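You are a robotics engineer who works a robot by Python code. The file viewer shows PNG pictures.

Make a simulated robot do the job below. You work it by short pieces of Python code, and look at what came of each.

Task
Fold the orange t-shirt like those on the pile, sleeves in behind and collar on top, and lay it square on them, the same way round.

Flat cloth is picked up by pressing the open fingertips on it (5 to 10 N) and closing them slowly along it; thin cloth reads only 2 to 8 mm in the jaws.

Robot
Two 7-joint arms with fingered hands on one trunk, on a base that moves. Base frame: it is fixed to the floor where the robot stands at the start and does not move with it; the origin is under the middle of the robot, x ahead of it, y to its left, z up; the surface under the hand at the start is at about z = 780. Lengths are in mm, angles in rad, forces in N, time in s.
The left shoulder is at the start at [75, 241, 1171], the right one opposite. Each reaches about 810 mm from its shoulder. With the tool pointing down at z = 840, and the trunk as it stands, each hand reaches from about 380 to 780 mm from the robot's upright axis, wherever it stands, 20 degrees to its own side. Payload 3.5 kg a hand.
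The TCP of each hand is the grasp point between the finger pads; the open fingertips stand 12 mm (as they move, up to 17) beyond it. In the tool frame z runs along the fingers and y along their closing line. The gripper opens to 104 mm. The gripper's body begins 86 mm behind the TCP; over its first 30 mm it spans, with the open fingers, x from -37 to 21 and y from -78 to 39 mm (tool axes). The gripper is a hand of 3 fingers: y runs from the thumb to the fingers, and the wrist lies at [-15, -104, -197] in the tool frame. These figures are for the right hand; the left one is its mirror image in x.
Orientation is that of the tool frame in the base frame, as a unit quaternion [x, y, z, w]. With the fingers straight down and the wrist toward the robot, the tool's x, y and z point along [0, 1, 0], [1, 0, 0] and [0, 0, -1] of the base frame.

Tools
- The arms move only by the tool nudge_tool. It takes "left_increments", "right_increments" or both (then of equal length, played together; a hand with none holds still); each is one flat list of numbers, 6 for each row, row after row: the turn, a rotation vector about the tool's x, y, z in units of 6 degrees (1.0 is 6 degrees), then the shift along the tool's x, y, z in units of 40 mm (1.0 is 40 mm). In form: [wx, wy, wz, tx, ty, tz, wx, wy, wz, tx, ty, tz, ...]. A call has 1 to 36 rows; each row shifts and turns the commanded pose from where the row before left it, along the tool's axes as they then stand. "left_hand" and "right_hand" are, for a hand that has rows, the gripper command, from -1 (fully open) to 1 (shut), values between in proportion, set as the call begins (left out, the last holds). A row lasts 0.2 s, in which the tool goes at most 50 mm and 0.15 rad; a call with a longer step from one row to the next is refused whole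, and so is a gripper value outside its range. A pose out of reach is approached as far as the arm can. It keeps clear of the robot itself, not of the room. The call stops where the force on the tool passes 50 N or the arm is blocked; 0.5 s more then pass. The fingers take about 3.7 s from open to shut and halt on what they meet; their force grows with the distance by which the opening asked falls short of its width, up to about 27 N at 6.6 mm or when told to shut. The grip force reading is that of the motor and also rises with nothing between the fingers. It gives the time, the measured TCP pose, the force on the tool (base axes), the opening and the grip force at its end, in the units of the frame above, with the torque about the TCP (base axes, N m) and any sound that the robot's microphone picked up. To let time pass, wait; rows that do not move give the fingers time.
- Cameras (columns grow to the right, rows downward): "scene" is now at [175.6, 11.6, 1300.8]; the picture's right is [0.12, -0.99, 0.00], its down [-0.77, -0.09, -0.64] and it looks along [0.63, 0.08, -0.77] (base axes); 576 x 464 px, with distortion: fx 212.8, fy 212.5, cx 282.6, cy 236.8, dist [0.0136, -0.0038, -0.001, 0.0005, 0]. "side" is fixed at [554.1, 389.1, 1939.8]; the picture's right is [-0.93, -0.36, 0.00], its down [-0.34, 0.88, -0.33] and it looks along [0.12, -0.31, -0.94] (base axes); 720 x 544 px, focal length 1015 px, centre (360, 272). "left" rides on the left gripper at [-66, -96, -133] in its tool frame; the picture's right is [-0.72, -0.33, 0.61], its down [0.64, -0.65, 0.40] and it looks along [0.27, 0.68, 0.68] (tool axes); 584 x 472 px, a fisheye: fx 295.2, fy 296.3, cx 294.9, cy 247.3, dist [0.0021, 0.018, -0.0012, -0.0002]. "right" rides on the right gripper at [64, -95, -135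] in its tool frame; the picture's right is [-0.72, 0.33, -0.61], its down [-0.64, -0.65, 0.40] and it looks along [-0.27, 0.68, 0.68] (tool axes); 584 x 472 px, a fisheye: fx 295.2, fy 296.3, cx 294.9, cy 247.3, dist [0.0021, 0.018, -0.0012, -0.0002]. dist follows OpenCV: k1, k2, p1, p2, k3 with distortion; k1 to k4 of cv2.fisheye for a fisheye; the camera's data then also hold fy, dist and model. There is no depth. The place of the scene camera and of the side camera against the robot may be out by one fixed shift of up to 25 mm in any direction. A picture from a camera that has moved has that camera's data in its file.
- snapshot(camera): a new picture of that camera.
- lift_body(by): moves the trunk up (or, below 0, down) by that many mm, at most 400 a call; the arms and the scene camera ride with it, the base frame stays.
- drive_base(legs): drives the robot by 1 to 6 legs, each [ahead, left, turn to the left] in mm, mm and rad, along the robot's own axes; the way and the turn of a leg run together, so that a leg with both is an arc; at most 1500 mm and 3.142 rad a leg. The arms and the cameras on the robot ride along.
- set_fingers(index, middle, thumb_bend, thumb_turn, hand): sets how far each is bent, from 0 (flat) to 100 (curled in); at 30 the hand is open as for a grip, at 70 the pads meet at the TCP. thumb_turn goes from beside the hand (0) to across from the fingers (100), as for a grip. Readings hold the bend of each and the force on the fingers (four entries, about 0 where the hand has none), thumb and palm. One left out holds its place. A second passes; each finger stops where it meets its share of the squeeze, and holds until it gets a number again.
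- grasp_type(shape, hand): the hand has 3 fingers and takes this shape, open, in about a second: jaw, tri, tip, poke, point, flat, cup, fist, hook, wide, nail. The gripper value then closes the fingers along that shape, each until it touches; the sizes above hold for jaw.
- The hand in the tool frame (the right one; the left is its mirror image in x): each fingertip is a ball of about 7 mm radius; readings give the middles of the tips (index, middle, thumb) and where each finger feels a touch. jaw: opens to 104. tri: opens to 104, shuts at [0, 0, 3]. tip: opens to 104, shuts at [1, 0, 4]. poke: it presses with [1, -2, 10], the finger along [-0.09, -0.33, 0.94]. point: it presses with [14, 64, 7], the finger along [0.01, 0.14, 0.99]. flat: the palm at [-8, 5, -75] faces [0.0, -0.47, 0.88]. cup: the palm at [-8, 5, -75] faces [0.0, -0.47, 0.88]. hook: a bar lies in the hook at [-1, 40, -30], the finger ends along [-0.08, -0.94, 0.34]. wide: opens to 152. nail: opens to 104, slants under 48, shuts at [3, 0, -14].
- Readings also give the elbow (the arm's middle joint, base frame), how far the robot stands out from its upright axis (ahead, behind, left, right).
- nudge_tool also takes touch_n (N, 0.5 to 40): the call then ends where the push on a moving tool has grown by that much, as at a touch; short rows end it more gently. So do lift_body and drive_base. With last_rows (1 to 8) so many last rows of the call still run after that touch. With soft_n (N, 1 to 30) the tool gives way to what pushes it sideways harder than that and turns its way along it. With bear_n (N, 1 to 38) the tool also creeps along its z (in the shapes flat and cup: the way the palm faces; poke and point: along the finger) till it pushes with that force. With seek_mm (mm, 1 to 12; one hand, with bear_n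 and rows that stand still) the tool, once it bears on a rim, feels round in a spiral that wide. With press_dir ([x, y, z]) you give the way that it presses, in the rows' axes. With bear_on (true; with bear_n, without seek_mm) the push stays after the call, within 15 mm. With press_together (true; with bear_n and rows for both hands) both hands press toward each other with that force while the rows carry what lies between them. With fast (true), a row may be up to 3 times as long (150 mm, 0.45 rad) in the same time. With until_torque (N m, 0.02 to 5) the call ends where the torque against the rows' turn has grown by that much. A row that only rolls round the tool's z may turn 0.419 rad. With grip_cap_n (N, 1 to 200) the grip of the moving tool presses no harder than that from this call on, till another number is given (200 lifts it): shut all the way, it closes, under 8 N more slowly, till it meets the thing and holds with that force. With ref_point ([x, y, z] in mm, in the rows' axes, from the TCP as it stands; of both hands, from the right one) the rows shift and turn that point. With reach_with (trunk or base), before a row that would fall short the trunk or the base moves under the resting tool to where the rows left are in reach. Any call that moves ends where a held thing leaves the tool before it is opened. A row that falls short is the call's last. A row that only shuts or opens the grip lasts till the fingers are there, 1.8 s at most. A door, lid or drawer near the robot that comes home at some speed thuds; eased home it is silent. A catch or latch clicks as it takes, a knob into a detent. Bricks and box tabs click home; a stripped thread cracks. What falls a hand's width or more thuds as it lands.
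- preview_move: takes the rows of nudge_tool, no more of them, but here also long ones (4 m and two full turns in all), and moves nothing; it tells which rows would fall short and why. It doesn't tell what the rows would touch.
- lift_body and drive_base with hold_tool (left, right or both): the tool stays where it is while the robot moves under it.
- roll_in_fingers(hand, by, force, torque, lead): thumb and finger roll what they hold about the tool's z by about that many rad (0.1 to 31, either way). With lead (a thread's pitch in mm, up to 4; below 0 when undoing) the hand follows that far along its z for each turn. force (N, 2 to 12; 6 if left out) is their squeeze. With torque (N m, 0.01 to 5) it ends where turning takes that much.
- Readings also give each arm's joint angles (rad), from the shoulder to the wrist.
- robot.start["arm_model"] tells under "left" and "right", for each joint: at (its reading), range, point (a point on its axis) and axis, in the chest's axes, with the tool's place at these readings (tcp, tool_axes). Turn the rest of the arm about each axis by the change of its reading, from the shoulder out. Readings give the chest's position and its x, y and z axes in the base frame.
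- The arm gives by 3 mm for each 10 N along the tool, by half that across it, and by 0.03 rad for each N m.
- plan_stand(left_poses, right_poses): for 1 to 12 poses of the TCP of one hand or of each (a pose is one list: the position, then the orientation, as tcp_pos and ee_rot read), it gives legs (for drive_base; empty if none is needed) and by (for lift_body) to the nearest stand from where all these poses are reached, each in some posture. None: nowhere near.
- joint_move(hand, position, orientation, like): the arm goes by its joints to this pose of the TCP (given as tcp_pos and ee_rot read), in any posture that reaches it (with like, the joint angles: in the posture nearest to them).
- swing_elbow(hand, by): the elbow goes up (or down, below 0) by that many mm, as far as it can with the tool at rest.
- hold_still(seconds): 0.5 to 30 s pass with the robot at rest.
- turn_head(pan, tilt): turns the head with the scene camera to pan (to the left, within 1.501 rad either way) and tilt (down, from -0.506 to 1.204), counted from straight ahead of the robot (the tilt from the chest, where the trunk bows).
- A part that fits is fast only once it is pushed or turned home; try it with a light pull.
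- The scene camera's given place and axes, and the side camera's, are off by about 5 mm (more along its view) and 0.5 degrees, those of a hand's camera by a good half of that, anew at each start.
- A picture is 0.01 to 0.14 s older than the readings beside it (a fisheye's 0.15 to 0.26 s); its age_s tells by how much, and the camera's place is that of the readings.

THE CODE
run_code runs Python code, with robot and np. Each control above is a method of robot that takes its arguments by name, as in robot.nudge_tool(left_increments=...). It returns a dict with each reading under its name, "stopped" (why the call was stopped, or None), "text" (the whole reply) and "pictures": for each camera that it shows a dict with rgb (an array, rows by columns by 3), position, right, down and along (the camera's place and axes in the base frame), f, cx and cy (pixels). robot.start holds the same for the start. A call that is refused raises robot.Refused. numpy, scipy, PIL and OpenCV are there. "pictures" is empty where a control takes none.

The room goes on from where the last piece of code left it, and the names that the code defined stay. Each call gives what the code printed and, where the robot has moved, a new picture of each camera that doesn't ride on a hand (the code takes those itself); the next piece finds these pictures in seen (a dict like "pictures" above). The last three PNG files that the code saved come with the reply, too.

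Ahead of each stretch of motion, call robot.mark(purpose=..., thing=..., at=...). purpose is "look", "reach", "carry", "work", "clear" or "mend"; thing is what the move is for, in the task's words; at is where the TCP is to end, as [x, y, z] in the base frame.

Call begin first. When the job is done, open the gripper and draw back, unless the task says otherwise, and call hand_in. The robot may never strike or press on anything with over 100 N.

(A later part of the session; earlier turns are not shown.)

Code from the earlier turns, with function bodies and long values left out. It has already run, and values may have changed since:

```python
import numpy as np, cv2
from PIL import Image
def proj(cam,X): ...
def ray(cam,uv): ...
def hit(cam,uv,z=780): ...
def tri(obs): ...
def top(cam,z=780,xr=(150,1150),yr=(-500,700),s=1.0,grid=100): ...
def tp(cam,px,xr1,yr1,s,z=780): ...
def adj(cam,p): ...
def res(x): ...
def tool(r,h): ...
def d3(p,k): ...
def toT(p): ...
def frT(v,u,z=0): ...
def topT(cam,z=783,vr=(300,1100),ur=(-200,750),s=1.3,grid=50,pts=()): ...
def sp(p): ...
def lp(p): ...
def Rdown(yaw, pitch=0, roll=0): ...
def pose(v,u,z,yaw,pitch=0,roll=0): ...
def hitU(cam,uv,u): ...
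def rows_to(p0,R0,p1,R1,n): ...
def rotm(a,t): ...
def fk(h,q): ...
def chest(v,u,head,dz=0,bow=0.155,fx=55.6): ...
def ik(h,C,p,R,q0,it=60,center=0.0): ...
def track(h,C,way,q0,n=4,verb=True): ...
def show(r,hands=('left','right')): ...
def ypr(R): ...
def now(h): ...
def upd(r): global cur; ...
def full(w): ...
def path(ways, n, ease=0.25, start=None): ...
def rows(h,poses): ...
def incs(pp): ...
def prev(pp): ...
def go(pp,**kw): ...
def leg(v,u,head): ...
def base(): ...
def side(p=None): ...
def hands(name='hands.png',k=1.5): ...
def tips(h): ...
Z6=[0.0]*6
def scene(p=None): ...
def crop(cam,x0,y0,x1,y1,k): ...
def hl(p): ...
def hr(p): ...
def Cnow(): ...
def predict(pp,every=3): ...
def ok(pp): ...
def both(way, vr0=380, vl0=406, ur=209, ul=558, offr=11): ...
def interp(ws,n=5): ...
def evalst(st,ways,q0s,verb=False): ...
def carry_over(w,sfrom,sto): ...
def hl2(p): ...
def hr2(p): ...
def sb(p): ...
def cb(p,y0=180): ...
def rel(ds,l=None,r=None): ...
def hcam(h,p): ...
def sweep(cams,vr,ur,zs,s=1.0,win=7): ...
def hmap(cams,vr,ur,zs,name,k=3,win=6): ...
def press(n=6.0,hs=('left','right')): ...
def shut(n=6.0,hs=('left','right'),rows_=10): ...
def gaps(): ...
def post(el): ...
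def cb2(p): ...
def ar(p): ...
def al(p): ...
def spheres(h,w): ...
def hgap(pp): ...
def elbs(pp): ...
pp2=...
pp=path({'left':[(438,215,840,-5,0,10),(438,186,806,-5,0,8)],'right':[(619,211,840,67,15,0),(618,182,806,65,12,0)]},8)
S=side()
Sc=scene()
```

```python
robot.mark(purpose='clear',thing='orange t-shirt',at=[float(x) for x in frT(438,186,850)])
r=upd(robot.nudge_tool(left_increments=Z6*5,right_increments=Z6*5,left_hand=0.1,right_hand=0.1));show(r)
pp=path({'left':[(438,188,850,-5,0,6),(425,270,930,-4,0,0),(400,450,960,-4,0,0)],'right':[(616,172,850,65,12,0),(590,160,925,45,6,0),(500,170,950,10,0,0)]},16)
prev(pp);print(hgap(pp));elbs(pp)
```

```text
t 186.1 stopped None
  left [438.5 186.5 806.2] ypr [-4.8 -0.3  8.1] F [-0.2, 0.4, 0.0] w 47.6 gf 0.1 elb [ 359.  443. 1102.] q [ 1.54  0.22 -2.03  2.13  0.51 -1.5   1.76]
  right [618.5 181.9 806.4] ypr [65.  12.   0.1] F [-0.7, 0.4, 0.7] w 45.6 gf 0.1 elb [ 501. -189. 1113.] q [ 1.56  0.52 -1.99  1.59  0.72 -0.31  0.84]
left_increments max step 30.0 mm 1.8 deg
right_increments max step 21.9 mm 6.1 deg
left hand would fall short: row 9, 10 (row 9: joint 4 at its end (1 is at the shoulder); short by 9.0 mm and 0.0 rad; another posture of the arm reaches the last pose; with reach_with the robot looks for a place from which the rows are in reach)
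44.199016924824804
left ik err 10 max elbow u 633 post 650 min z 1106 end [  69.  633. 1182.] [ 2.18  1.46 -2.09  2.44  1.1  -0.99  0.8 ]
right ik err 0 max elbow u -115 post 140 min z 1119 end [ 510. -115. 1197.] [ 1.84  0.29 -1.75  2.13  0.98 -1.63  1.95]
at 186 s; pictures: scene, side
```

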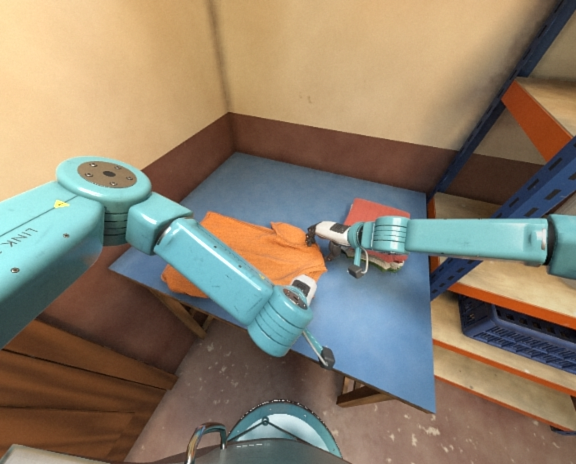

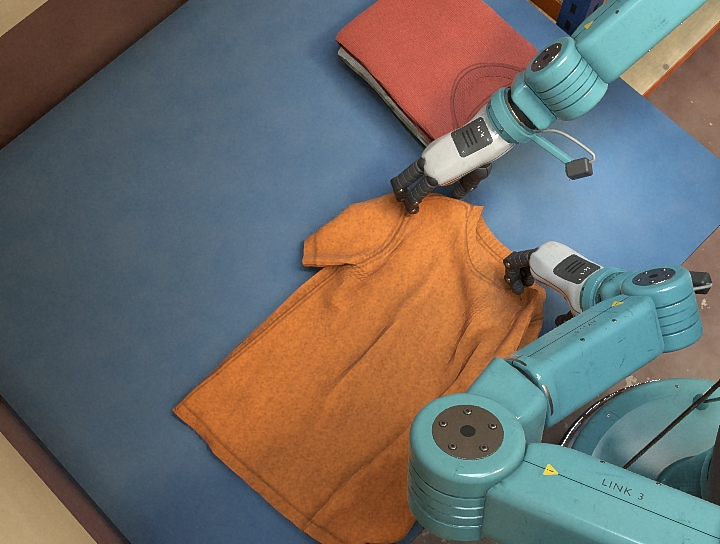

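```python
for L in ([(440,188,850,-5,0,6),(460,290,915,-4,0,0),(410,480,930,-4,0,0)],[(440,188,850,-5,0,6),(460,290,915,-4,0,8),(400,520,930,-4,0,8)],[(440,188,850,-5,0,6),(460,290,915,0,0,0),(400,540,930,15,0,0)]):
    pp=path({'left':L,'right':[(616,172,850,65,12,0),(590,160,925,45,6,0),(500,170,950,10,0,0)]},16)
    prev(pp);print(hgap(pp));elbs(pp);predict({'left':pp['left']},4)
```

```text
left_increments max step 33.2 mm 1.8 deg
right_increments max step 22.2 mm 6.1 deg
every row is in reach
44.20120413671681
left ik err 0 max elbow u 634 post 650 min z 1107 end [  63.  633. 1171.] [ 1.97  1.48 -2.    2.33  1.06 -0.89  0.69]
right ik err 0 max elbow u -115 post 140 min z 1119 end [ 510. -115. 1197.] [ 1.84  0.29 -1.75  2.13  0.98 -1.63  1.95]
l [443. 197. 869.  -5.   0.   4.] e0 elb [ 351.  475. 1141.] u range 32 485 q4,6,7 [ 2.26 -1.48  1.72]
l [460. 303. 917.  -4.   0.   0.] e0 elb [ 259.  579. 1181.] u range 72 584 q4,6,7 [ 2.36 -1.19  1.44]
l [440. 408. 928.  -4.   0.   0.] e0 elb [ 147.  627. 1184.] u range 150 628 q4,6,7 [ 2.37 -0.99  1.07]
l [410. 480. 930.  -4.   0.   0.] e0 elb [  63.  633. 1171.] u range 229 633 q4,6,7 [ 2.33 -0.89  0.69]
left_increments max step 36.8 mm 1.0 deg
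right_increments max step 24.9 mm 6.9 deg
every row is in reach
44.6013648395151
left ik err 0 max elbow u 633 post 651 min z 1107 end [  43.  631. 1166.] [ 2.02  1.55 -2.04  2.34  0.98 -0.95  0.6 ]
right ik err 0 max elbow u -115 post 140 min z 1120 end [ 510. -115. 1197.] [ 1.84  0.29 -1.75  2.13  0.98 -1.63  1.95]
l [445. 203. 875.  -5.   0.   6.] e0 elb [ 353.  474. 1147.] u range 32 484 q4,6,7 [ 2.26 -1.5   1.7 ]
l [459. 322. 919.  -4.   0.   8.] e0 elb [ 268.  573. 1190.] u range 66 579 q4,6,7 [ 2.37 -1.31  1.42]
l [434. 439. 928.  -4.   0.   8.] e0 elb [ 138.  629. 1187.] u range 154 630 q4,6,7 [ 2.39 -1.07  1.01]
l [400. 520. 930.  -4.   0.   8.] e0 elb [  43.  631. 1166.] u range 246 631 q4,6,7 [ 2.34 -0.95  0.6 ]
left_increments max step 37.9 mm 2.5 deg
right_increments max step 26.1 mm 7.1 deg
every row is in reach
44.50586315579507
left ik err 0 max elbow u 634 post 650 min z 1107 end [  37.  630. 1165.] [ 1.94  1.57 -1.95  2.3   0.96 -1.    0.92]
right ik err 0 max elbow u -115 post 140 min z 1120 end [ 510. -115. 1197.] [ 1.84  0.29 -1.75  2.13  0.98 -1.63  1.95]
l [446. 205. 877.  -4.   0.   4.] e0 elb [ 346.  486. 1147.] u range 33 495 q4,6,7 [ 2.28 -1.46  1.71]
l [458. 331. 920.   2.   0.   0.] e0 elb [ 242.  590. 1181.] u range 81 594 q4,6,7 [ 2.37 -1.23  1.48]
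l [434. 454. 928.   9.   0.   0.] e0 elb [ 120.  632. 1178.] u range 172 632 q4,6,7 [ 2.36 -1.08  1.19]
l [400. 540. 930.  15.   0.   0.] e0 elb [  37.  630. 1165.] u range 260 630 q4,6,7 [ 2.3  -1.    0.92]
at 186 s; pictures: scene, side
```

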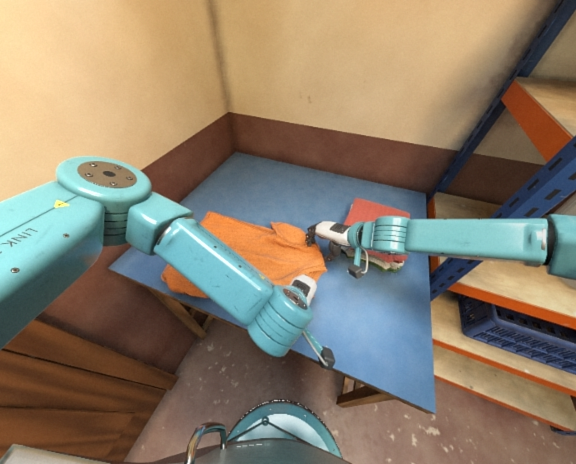

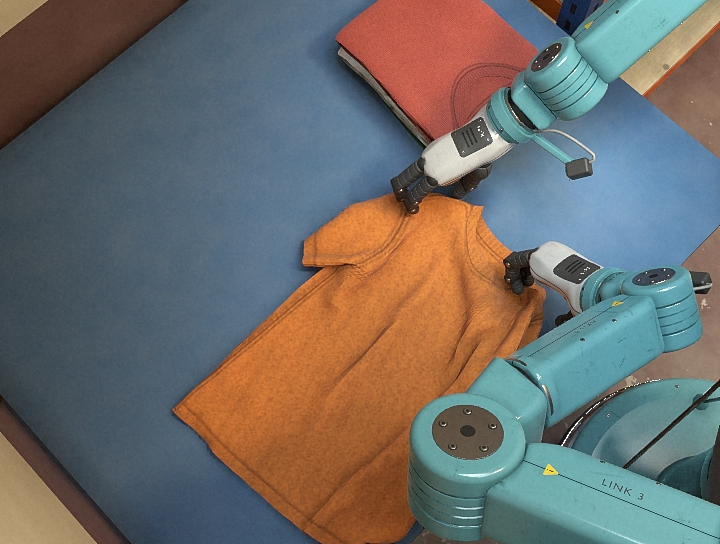

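```python
pp=path({'left':[(440,188,850,-5,0,6),(462,290,910,-4,0,0)],'right':[(616,172,850,65,12,0),(575,165,930,35,4,0)]},9)
prev(pp);print(hgap(pp))
r=go(pp)
r=upd(robot.swing_elbow(hand='left',by=-90));show(r)
pp=path({'left':[(445,400,925,-4,0,0),(400,520,925,-4,0,0)],'right':[(535,165,940,15,0,0),(480,170,940,-4,0,0)]},10)
prev(pp);print(hgap(pp));elbs(pp);predict({'left':pp['left']},3)
```

```text
left_increments max step 27.3 mm 1.1 deg
right_increments max step 20.3 mm 7.8 deg
every row is in reach
44.52300654594234
t 188.6 stopped None
  left [461.3 289.8 910. ] ypr [-4.1  0.1 -0.1] F [-0.2, -0.5, 0.1] w 47.6 gf 0.1 elb [ 273.  570. 1177.] q [ 1.79  0.74 -1.9   2.34  0.74 -1.21  1.49]
  right [574.8 165.  930.3] ypr [35.   4.1 -0.1] F [0.1, 0.6, 0.5] w 45.6 gf 0.2 elb [ 507. -188. 1178.] q [ 1.78  0.53 -1.8   2.02  0.8  -1.14  1.38]
t 189.9 stopped None
  left [461.7 289.6 909.6] ypr [-4.1  0.1 -0.1] F [-0.1, 0.2, -0.1] w 47.6 gf 0.0 elb [ 252.  571. 1089.] q [ 1.36  0.77 -1.44  2.34  0.69 -1.43  1.23]
  right [574.9 165.2 930.1] ypr [35.1  4.1 -0.1] F [0.3, 0.7, -0.3] w 45.6 gf 0.1 elb [ 507. -187. 1181.] q [ 1.79  0.52 -1.82  2.02  0.8  -1.13  1.39]
left_increments max step 29.7 mm 0.0 deg
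right_increments max step 13.0 mm 5.5 deg
every row is in reach
72.90106676519474
left ik err 0 max elbow u 633 post 821 min z 1093 end [  34.  629. 1166.] [ 1.36  1.58 -1.39  2.25  1.17 -0.83  0.48]
right ik err 0 max elbow u -81 post 140 min z 1176 end [ 507.  -81. 1176.] [ 1.76  0.17 -1.72  2.09  1.02 -1.84  2.21]
l [455. 351. 921.  -4.   0.  -0.] e0 elb [ 197.  606. 1111.] u range 102 609 q4,6,7 [ 2.37 -1.29  1.09]
l [435. 435. 925.  -4.   0.   0.] e0 elb [ 113.  631. 1139.] u range 178 632 q4,6,7 [ 2.34 -1.05  0.83]
l [405. 511. 925.  -4.   0.   0.] e0 elb [  42.  630. 1163.] u range 263 631 q4,6,7 [ 2.26 -0.85  0.53]
l [400. 520. 925.  -4.   0.   0.] e0 elb [  34.  629. 1166.] u range 275 629 q4,6,7 [ 2.25 -0.83  0.48]
at 190 s; pictures: scene, side
```

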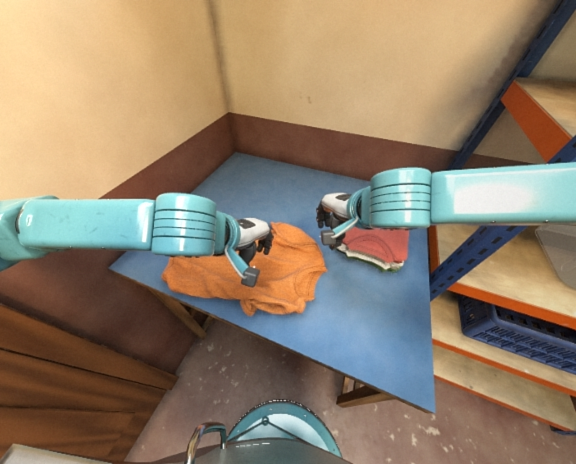

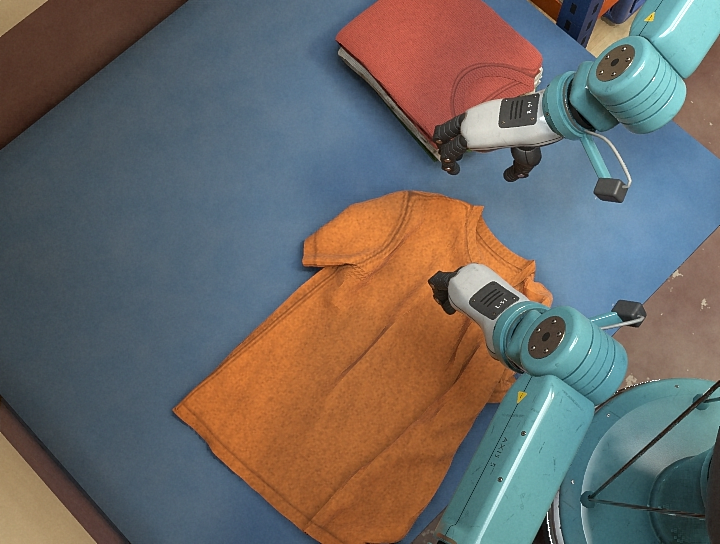

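```python
S=side();Sc=scene();HL,HR=hands(k=1.4)
a=topT(S,z=790,vr=(300,820),ur=(100,680),s=1.7)
b=topT(Sc,z=790,vr=(300,820),ur=(100,680),s=1.7)
Image.fromarray(np.hstack([a,b])).save('top.png')
Image.fromarray(S['rgb'][150:544,150:620]).resize((470*3,394*3),Image.LANCZOS).save('side.png')
```

```text
at 190 s; pictures: hands.png, top.png, side.png
```

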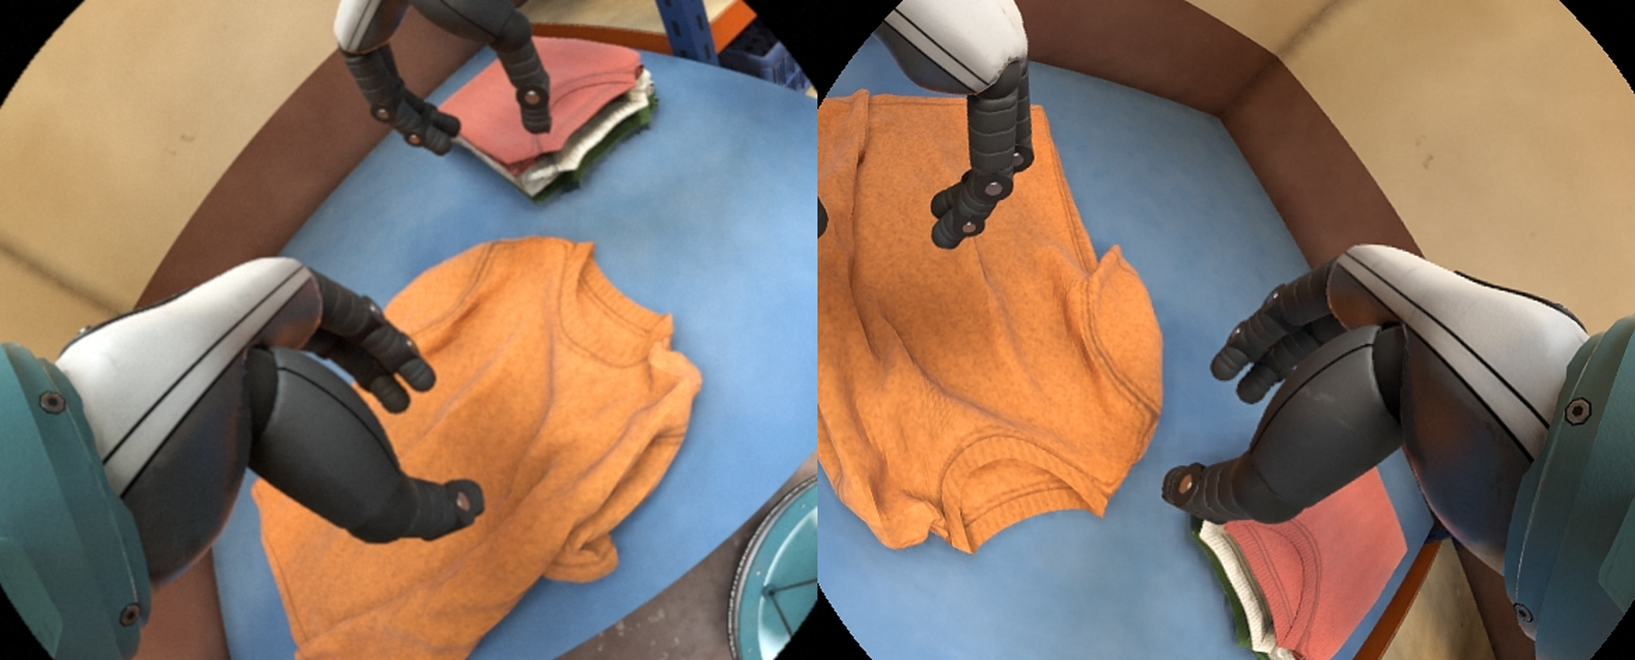

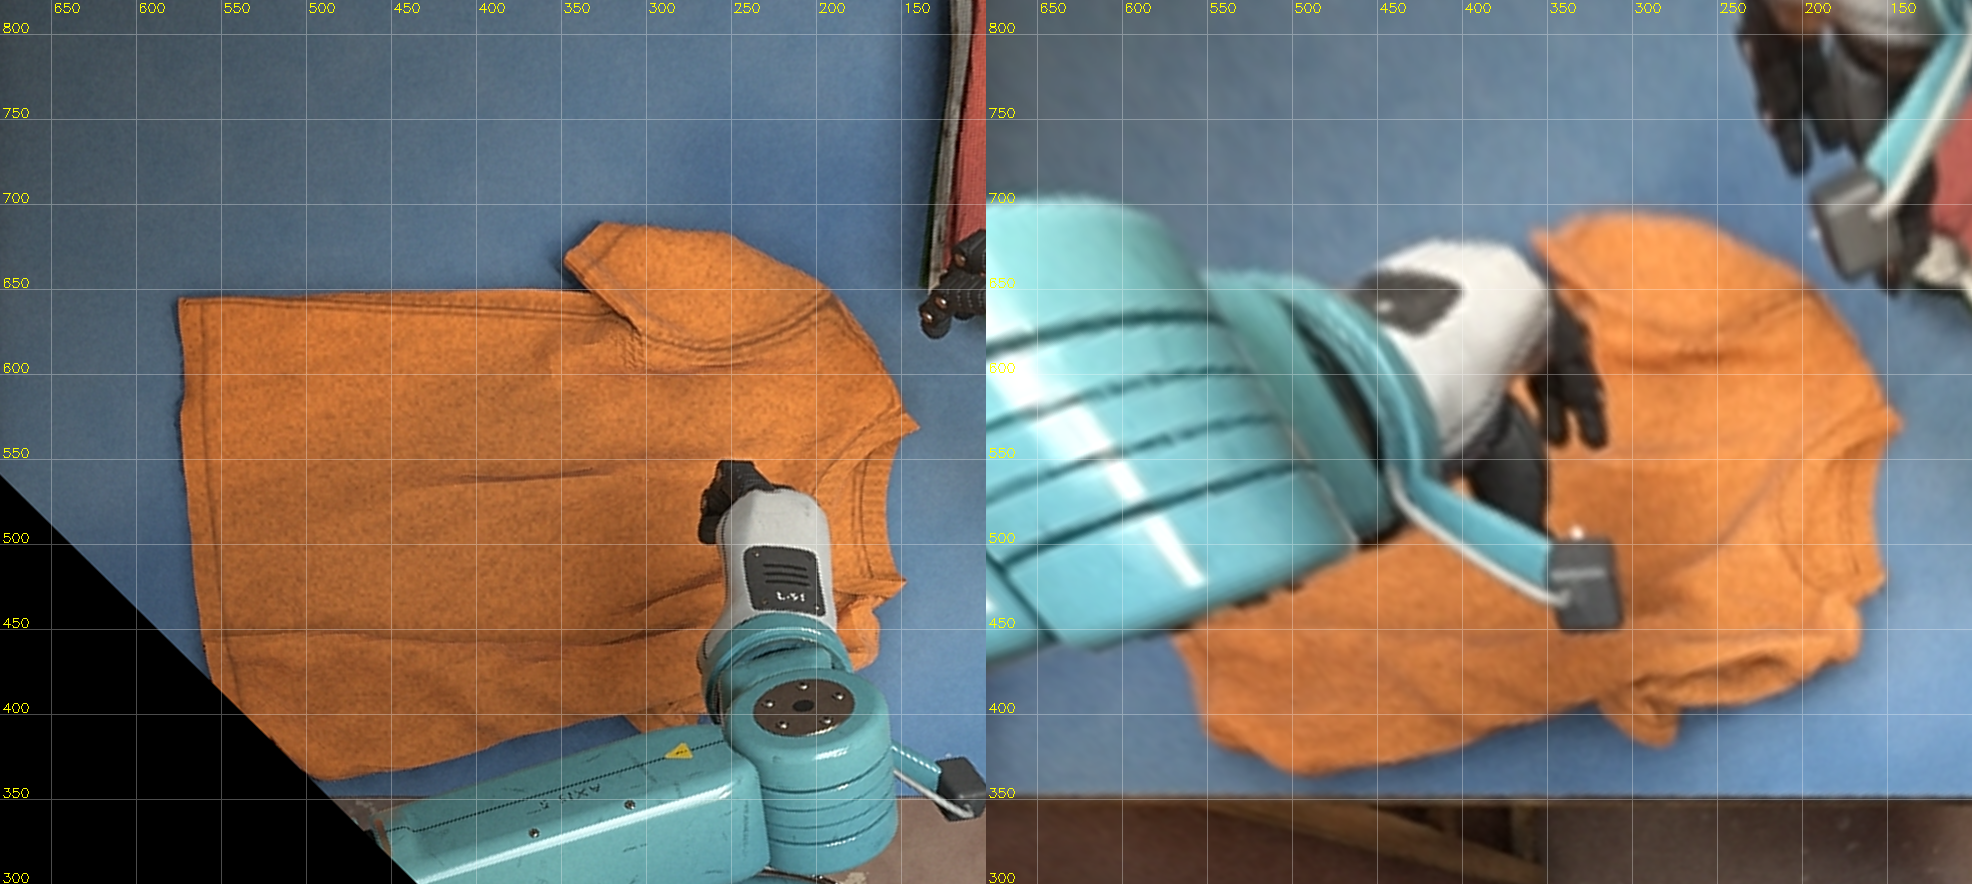

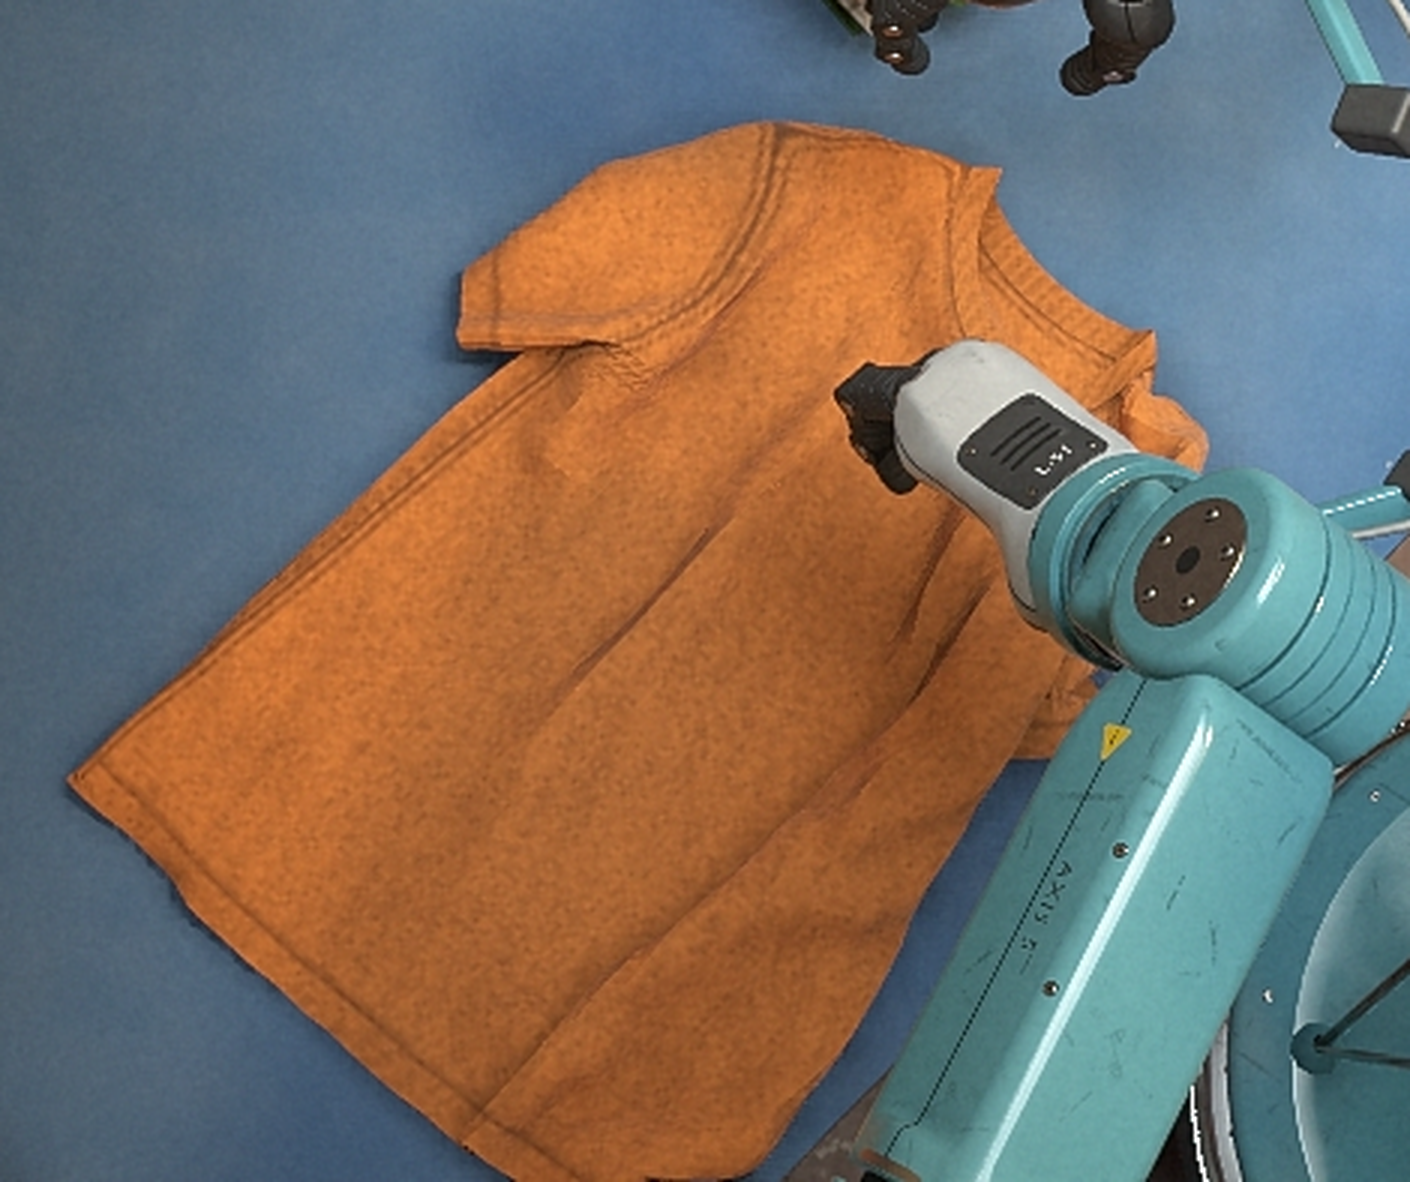

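```python
cl=hcam('left',HL);cr=hcam('right',HR)
a=topT(cl,z=792,vr=(350,700),ur=(110,450),s=2.6,grid=50)
b=topT(cr,z=792,vr=(350,700),ur=(110,450),s=2.6,grid=50)
Image.fromarray(np.hstack([a,b])).save('top.png')
Image.fromarray(HL['rgb'][160:472,300:560]).resize((260*4,312*4),Image.LANCZOS).save('l.png')
Image.fromarray(HR['rgb'][50:420,0:270]).resize((270*3,370*3),Image.LANCZOS).save('r.png')
```

```text
at 190 s; pictures: top.png, l.png, r.png
```

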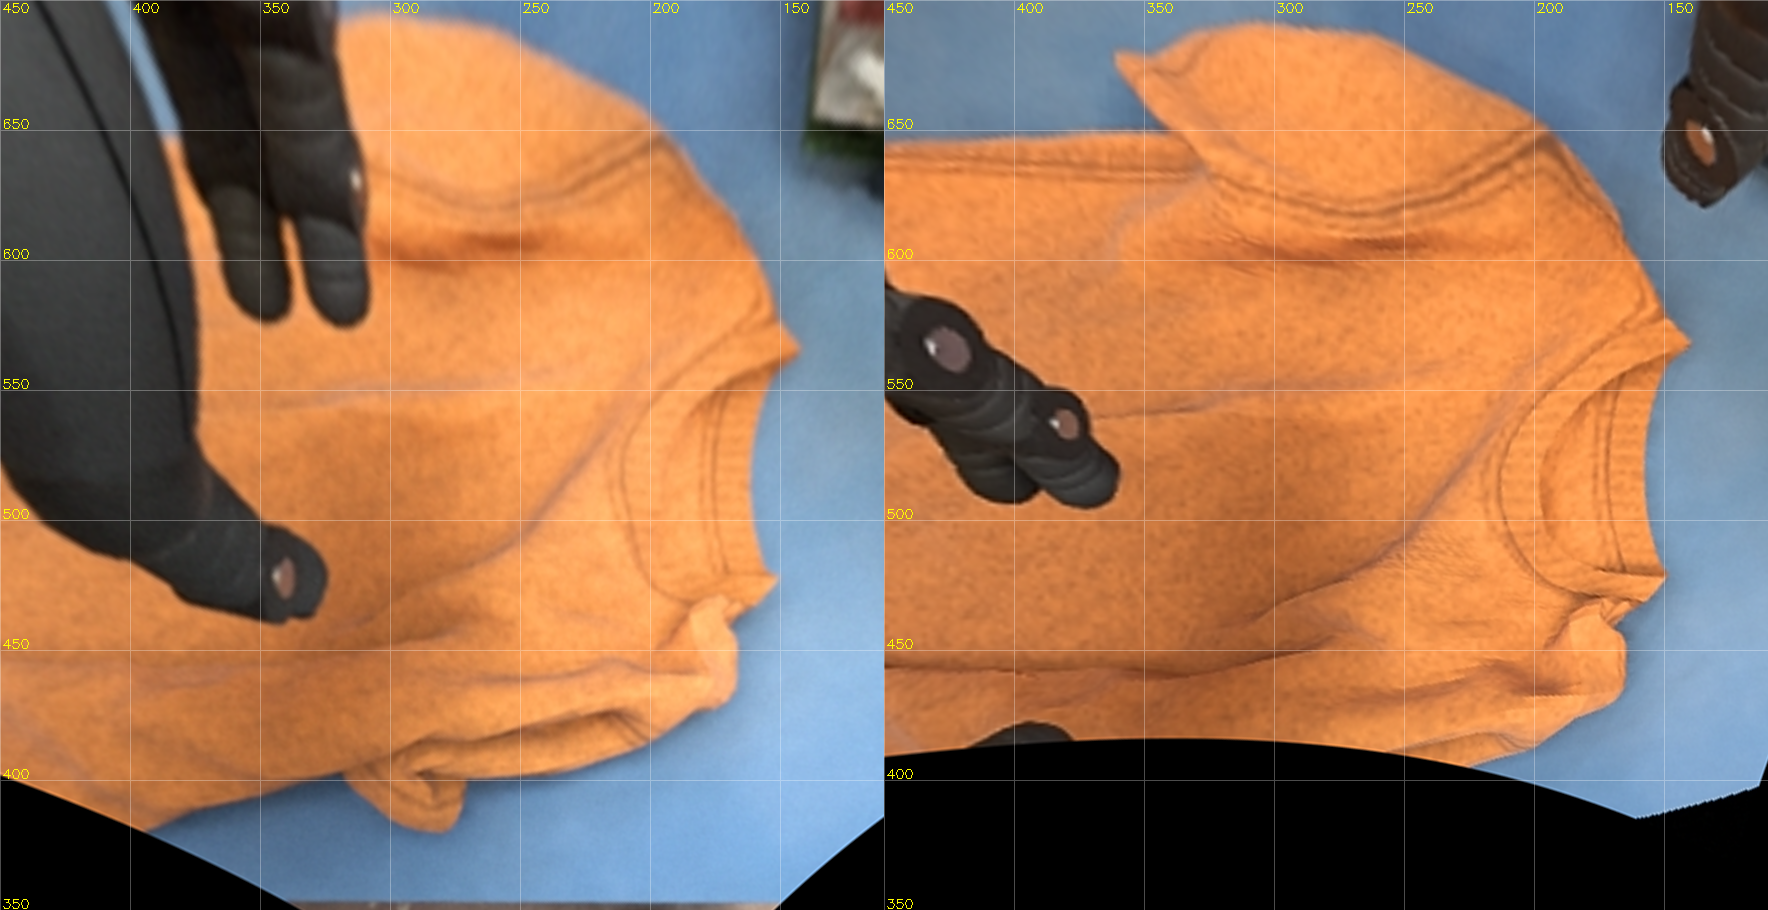

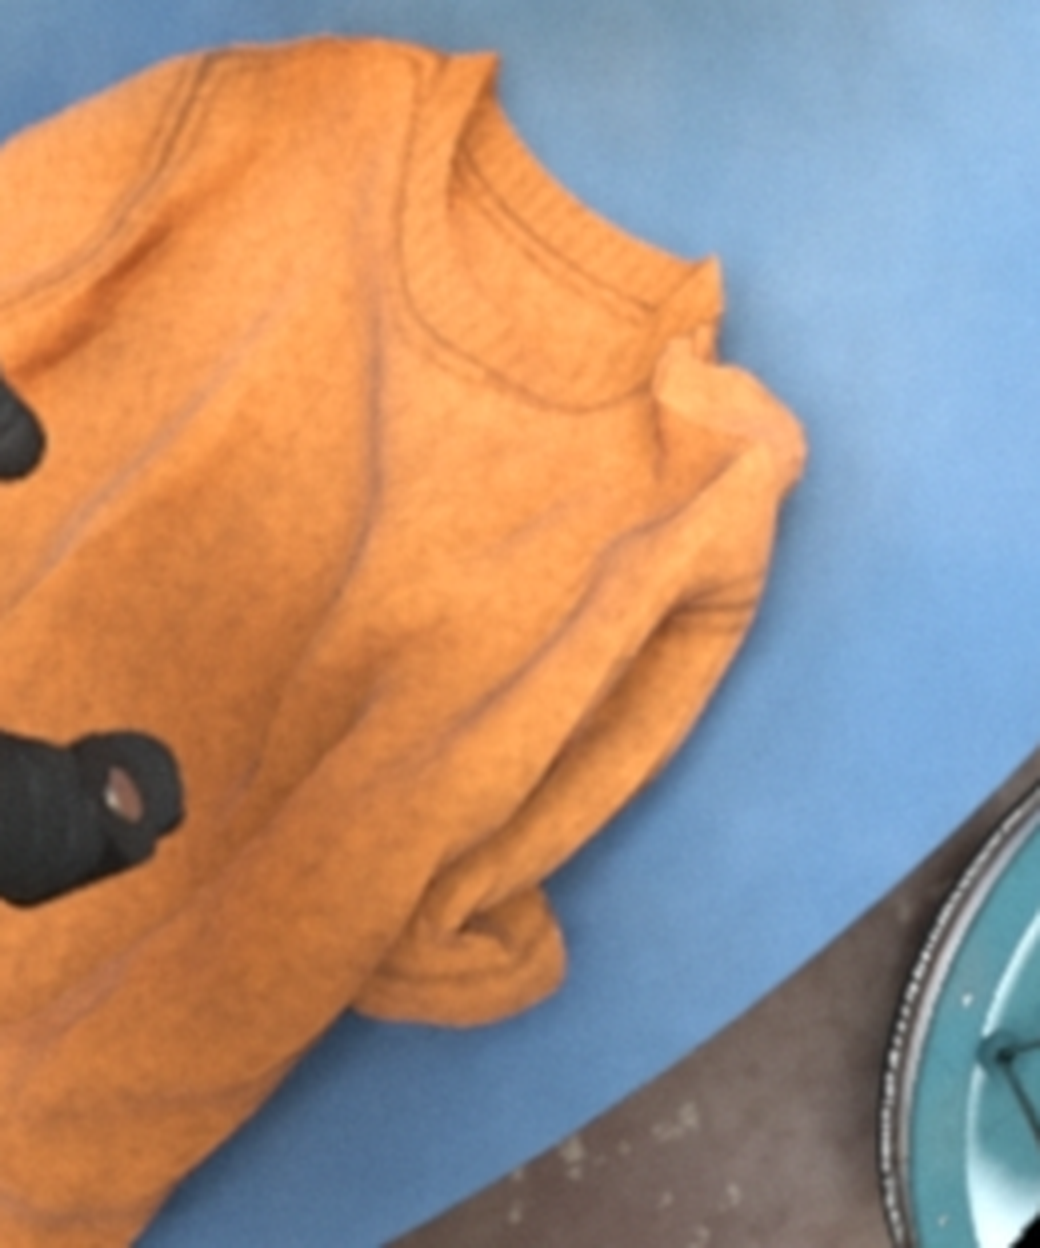

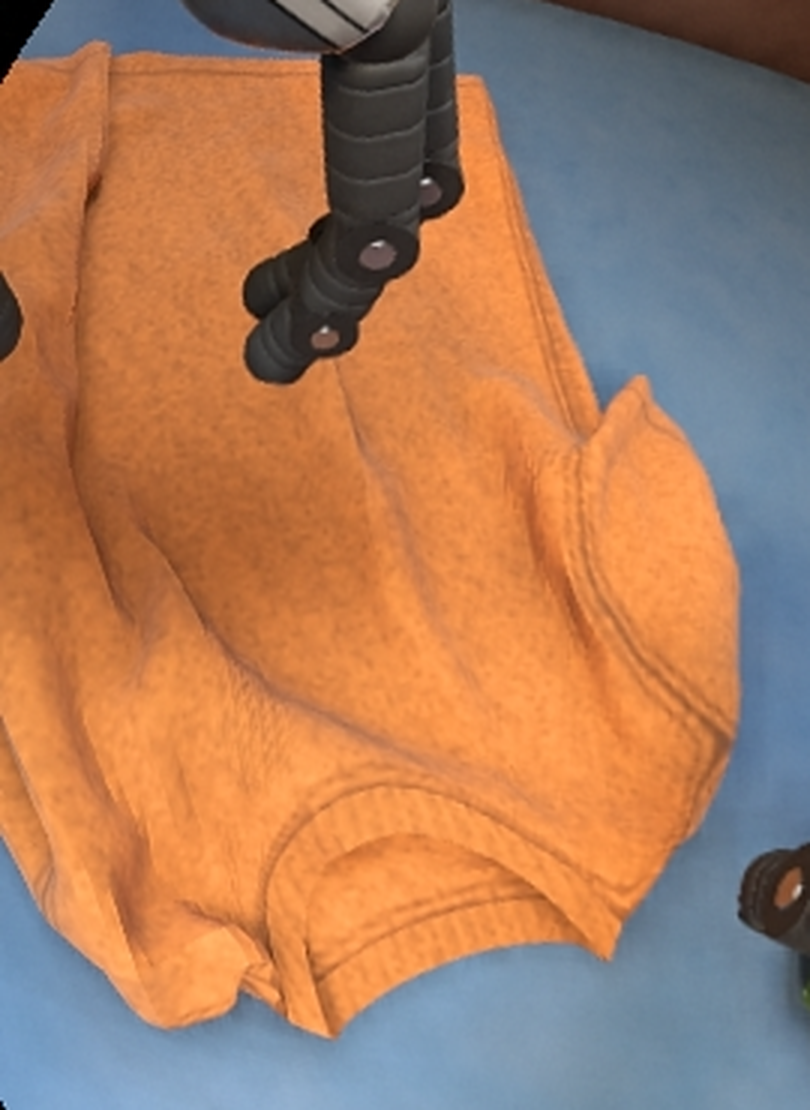

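```python
robot.mark(purpose='reach',thing='orange t-shirt',at=[float(x) for x in frT(415,545,796)])
r=upd(robot.drive_base(legs=[leg(55,48,10)]));show(r);print(base())
pp=path({'left':[(440,400,915,-5,0,0),(415,545,890,-5,0,0)],'right':[(510,140,930,10,0,0),(442,195,890,-5,0,0)]},12)
prev(pp);print(hgap(pp));elbs(pp);predict(pp,4)
```

```text
t 191.1 stopped None
  left [458.5 225.5 909.5] ypr [-8.8  0.1 -0.1] F [0.0, 0.2, 0.0] w 47.6 gf 0.1 elb [ 273.  523. 1090.] q [ 1.36  0.78 -1.44  2.34  0.69 -1.43  1.23]
  right [560.8  91.6 930.4] ypr [30.3  4.1 -0.1] F [0.2, 0.3, 0.4] w 45.6 gf 0.0 elb [ 465. -253. 1181.] q [ 1.79  0.52 -1.82  2.02  0.8  -1.13  1.38]
[55.  48.7  9.8]
left_increments max step 32.9 mm 1.0 deg
right_increments max step 23.2 mm 4.0 deg
every row is in reach
73.32358064431017
left ik err 0 max elbow u 600 post 769 min z 1093 end [  46.  597. 1170.] [ 1.29  1.63 -1.44  2.    1.34 -0.64  0.2 ]
right ik err 0 max elbow u -62 post 177 min z 1139 end [ 450.  -62. 1139.] [ 1.64 -0.12 -1.78  1.78  0.92 -1.78  2.18]
l [450. 322. 915.  -6.   0.  -0.] e0 elb [ 188.  578. 1119.] u range 75 580 q4,6,7 [ 2.38 -1.22  1.06]
l [432. 451. 911.  -5.   0.   0.] e0 elb [  83.  600. 1156.] u range 198 600 q4,6,7 [ 2.23 -0.86  0.65]
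l [415. 545. 890.  -5.   0.   0.] e0 elb [  46.  597. 1170.] u range 296 597 q4,6,7 [ 2.   -0.64  0.2 ]
r [536. 116. 930.  19.   1.  -0.] e0 elb [ 473. -205. 1180.] u range -211 126 q4,6,7 [ 1.99 -1.36  1.61]
r [489. 158. 923.   4.   0.   0.] e0 elb [ 470. -128. 1169.] u range -134 120 q4,6,7 [ 1.91 -1.63  1.94]
r [442. 195. 890.  -5.   0.   0.] e0 elb [ 450.  -62. 1139.] u range -73 114 q4,6,7 [ 1.78 -1.78  2.18]
at 191 s; pictures: scene, side
```

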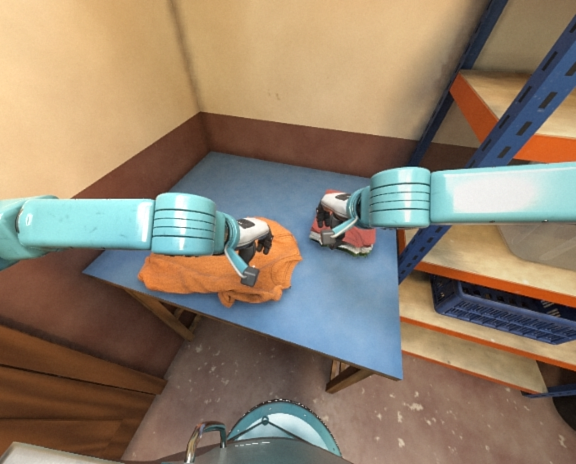

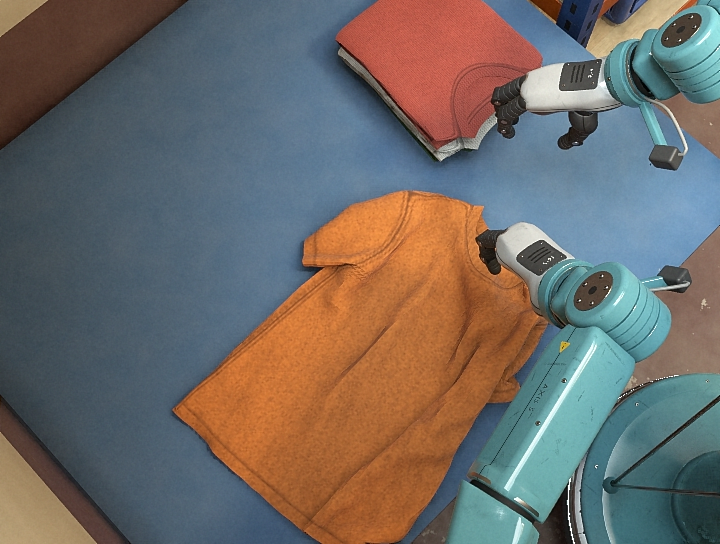

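```python
S0=side();Sc0=scene()
r=go(pp)
HL,HR=hands(k=1.4);cl=hcam('left',HL);cr=hcam('right',HR)
a=topT(cl,z=790,vr=(330,680),ur=(320,640),s=2.6,grid=50)
b=topT(S0,z=790,vr=(330,680),ur=(320,640),s=2.6,grid=50)
Image.fromarray(np.hstack([a,b])).save('top.png')
```

```text
t 193.9 stopped None
  left [415.1 545.3 889.7] ypr [-5.3  0.1 -0.1] F [0.2, -0.4, 0.3] w 47.6 gf 0.0 elb [  47.  598. 1171.] q [ 1.22  1.63 -1.38  2.    1.35 -0.63  0.19]
  right [441.7 195.7 890.7] ypr [-5. -0.  0.] F [0.4, -0.6, 0.6] w 45.6 gf 0.1 elb [ 447.  -66. 1111.] q [ 1.53 -0.11 -1.7   1.78  0.82 -1.86  2.1 ]
at 194 s; pictures: scene, side, hands.png, top.png
```

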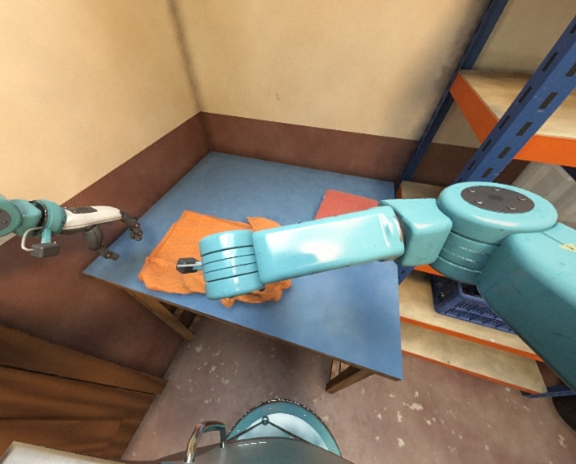

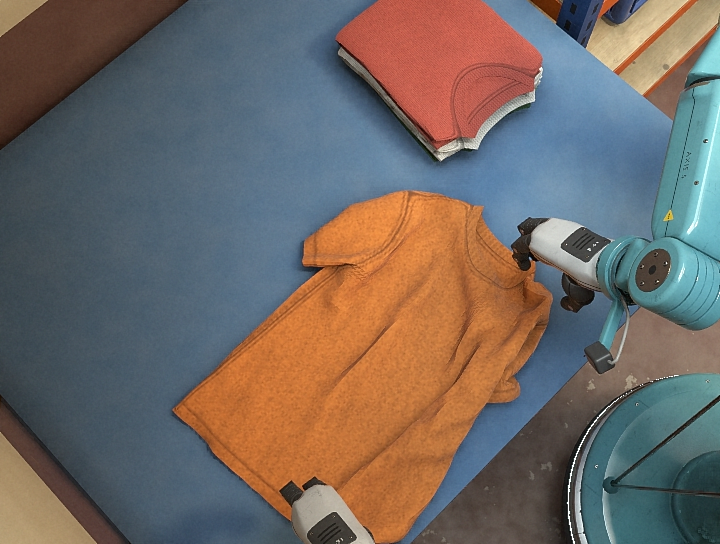

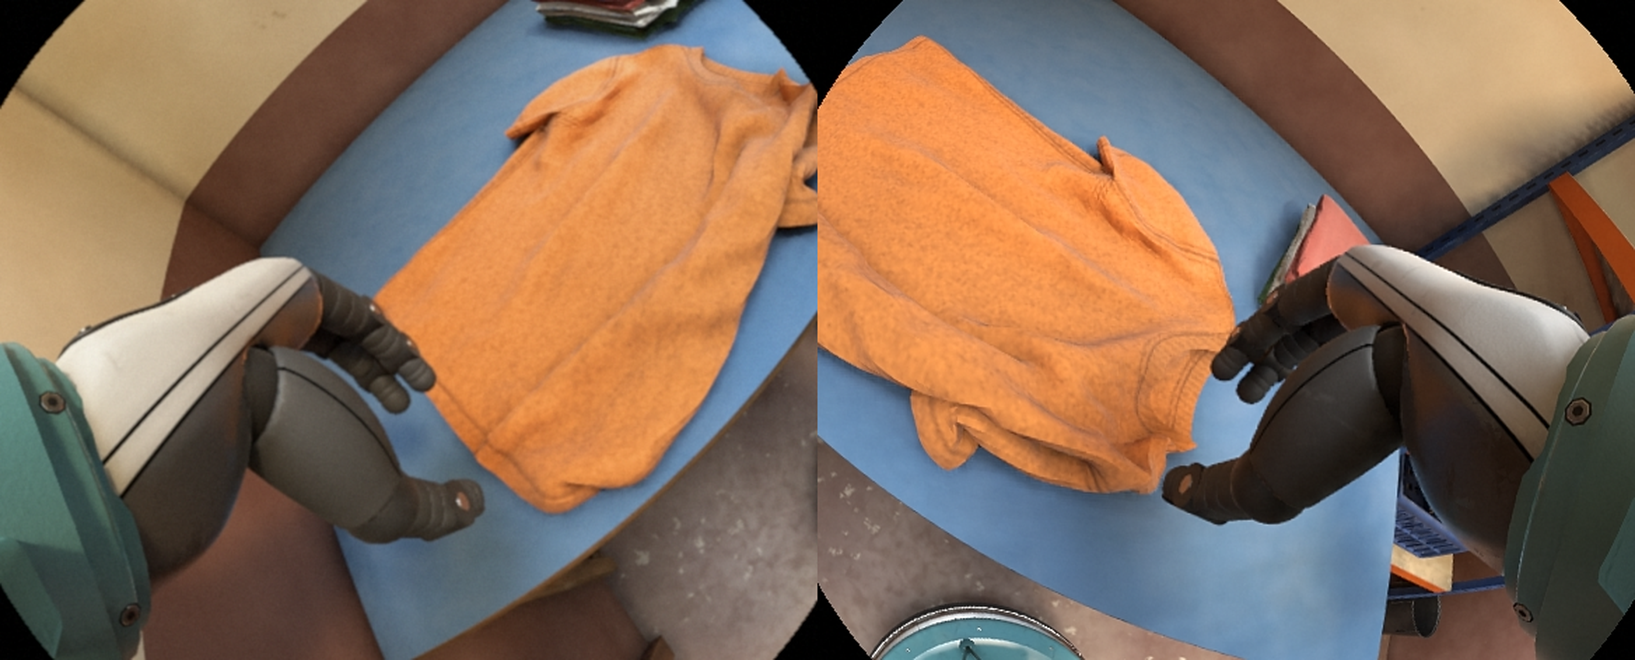

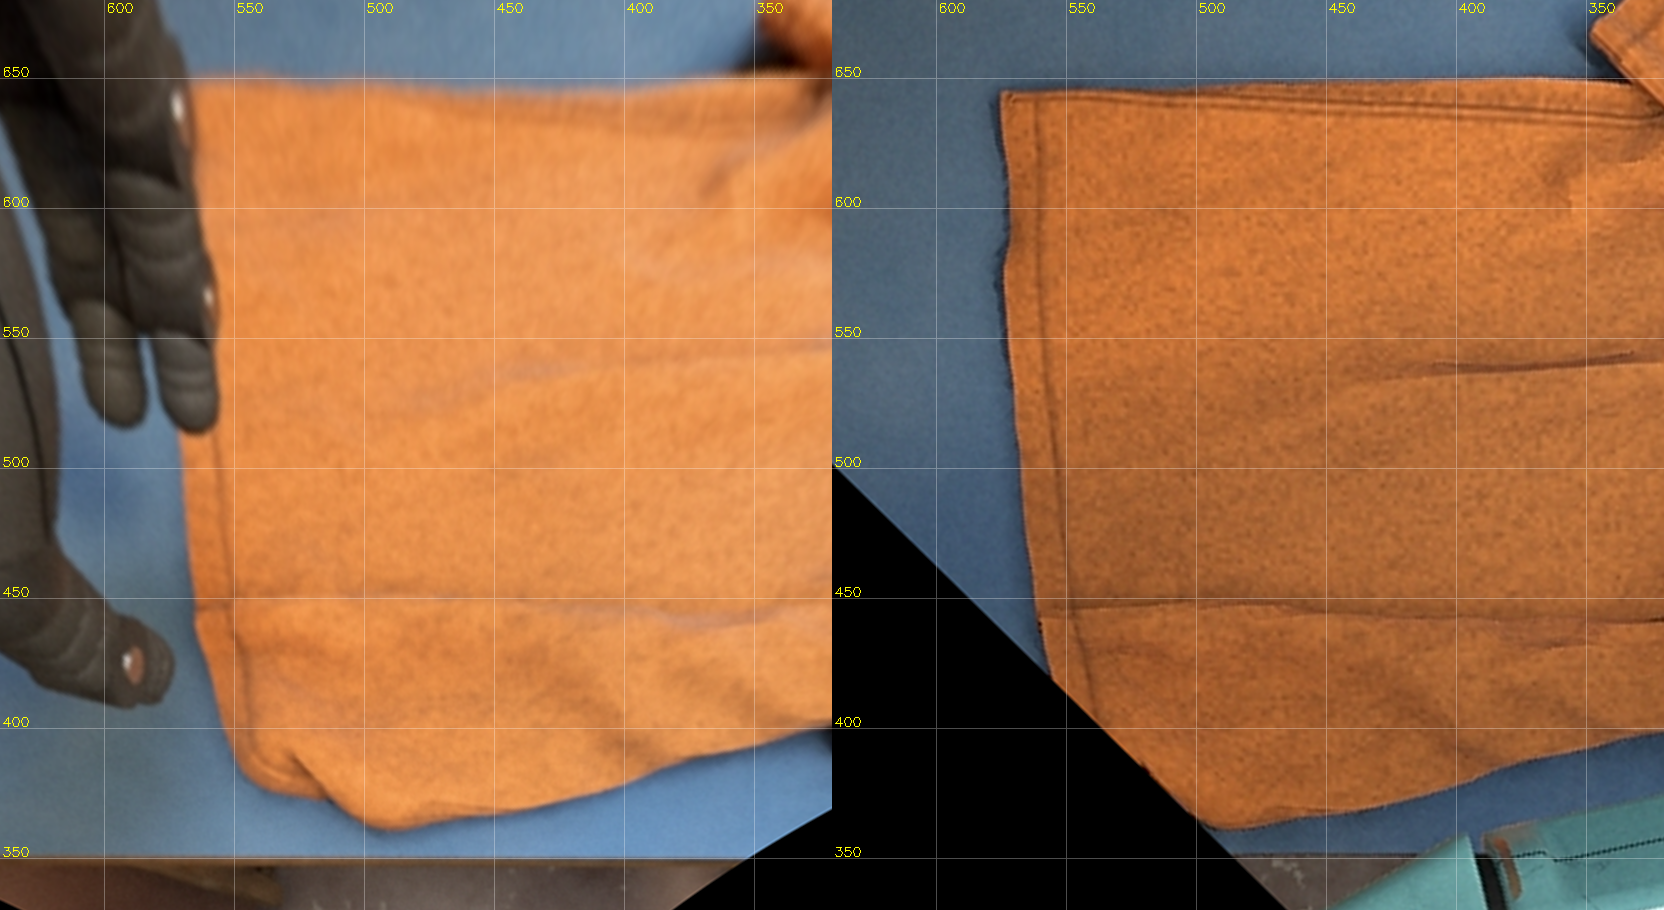

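```python
Image.fromarray(HL['rgb'][200:400,290:520]).resize((230*5,200*5),Image.LANCZOS).save('l.png')
Image.fromarray(S0['rgb'][400:544,260:460]).resize((200*6,144*6),Image.LANCZOS).save('s.png')
Image.fromarray(HR['rgb'][200:380,0:300]).resize((300*5,180*5),Image.LANCZOS).save('r.png')
```

```text
at 194 s; pictures: l.png, s.png, r.png
```

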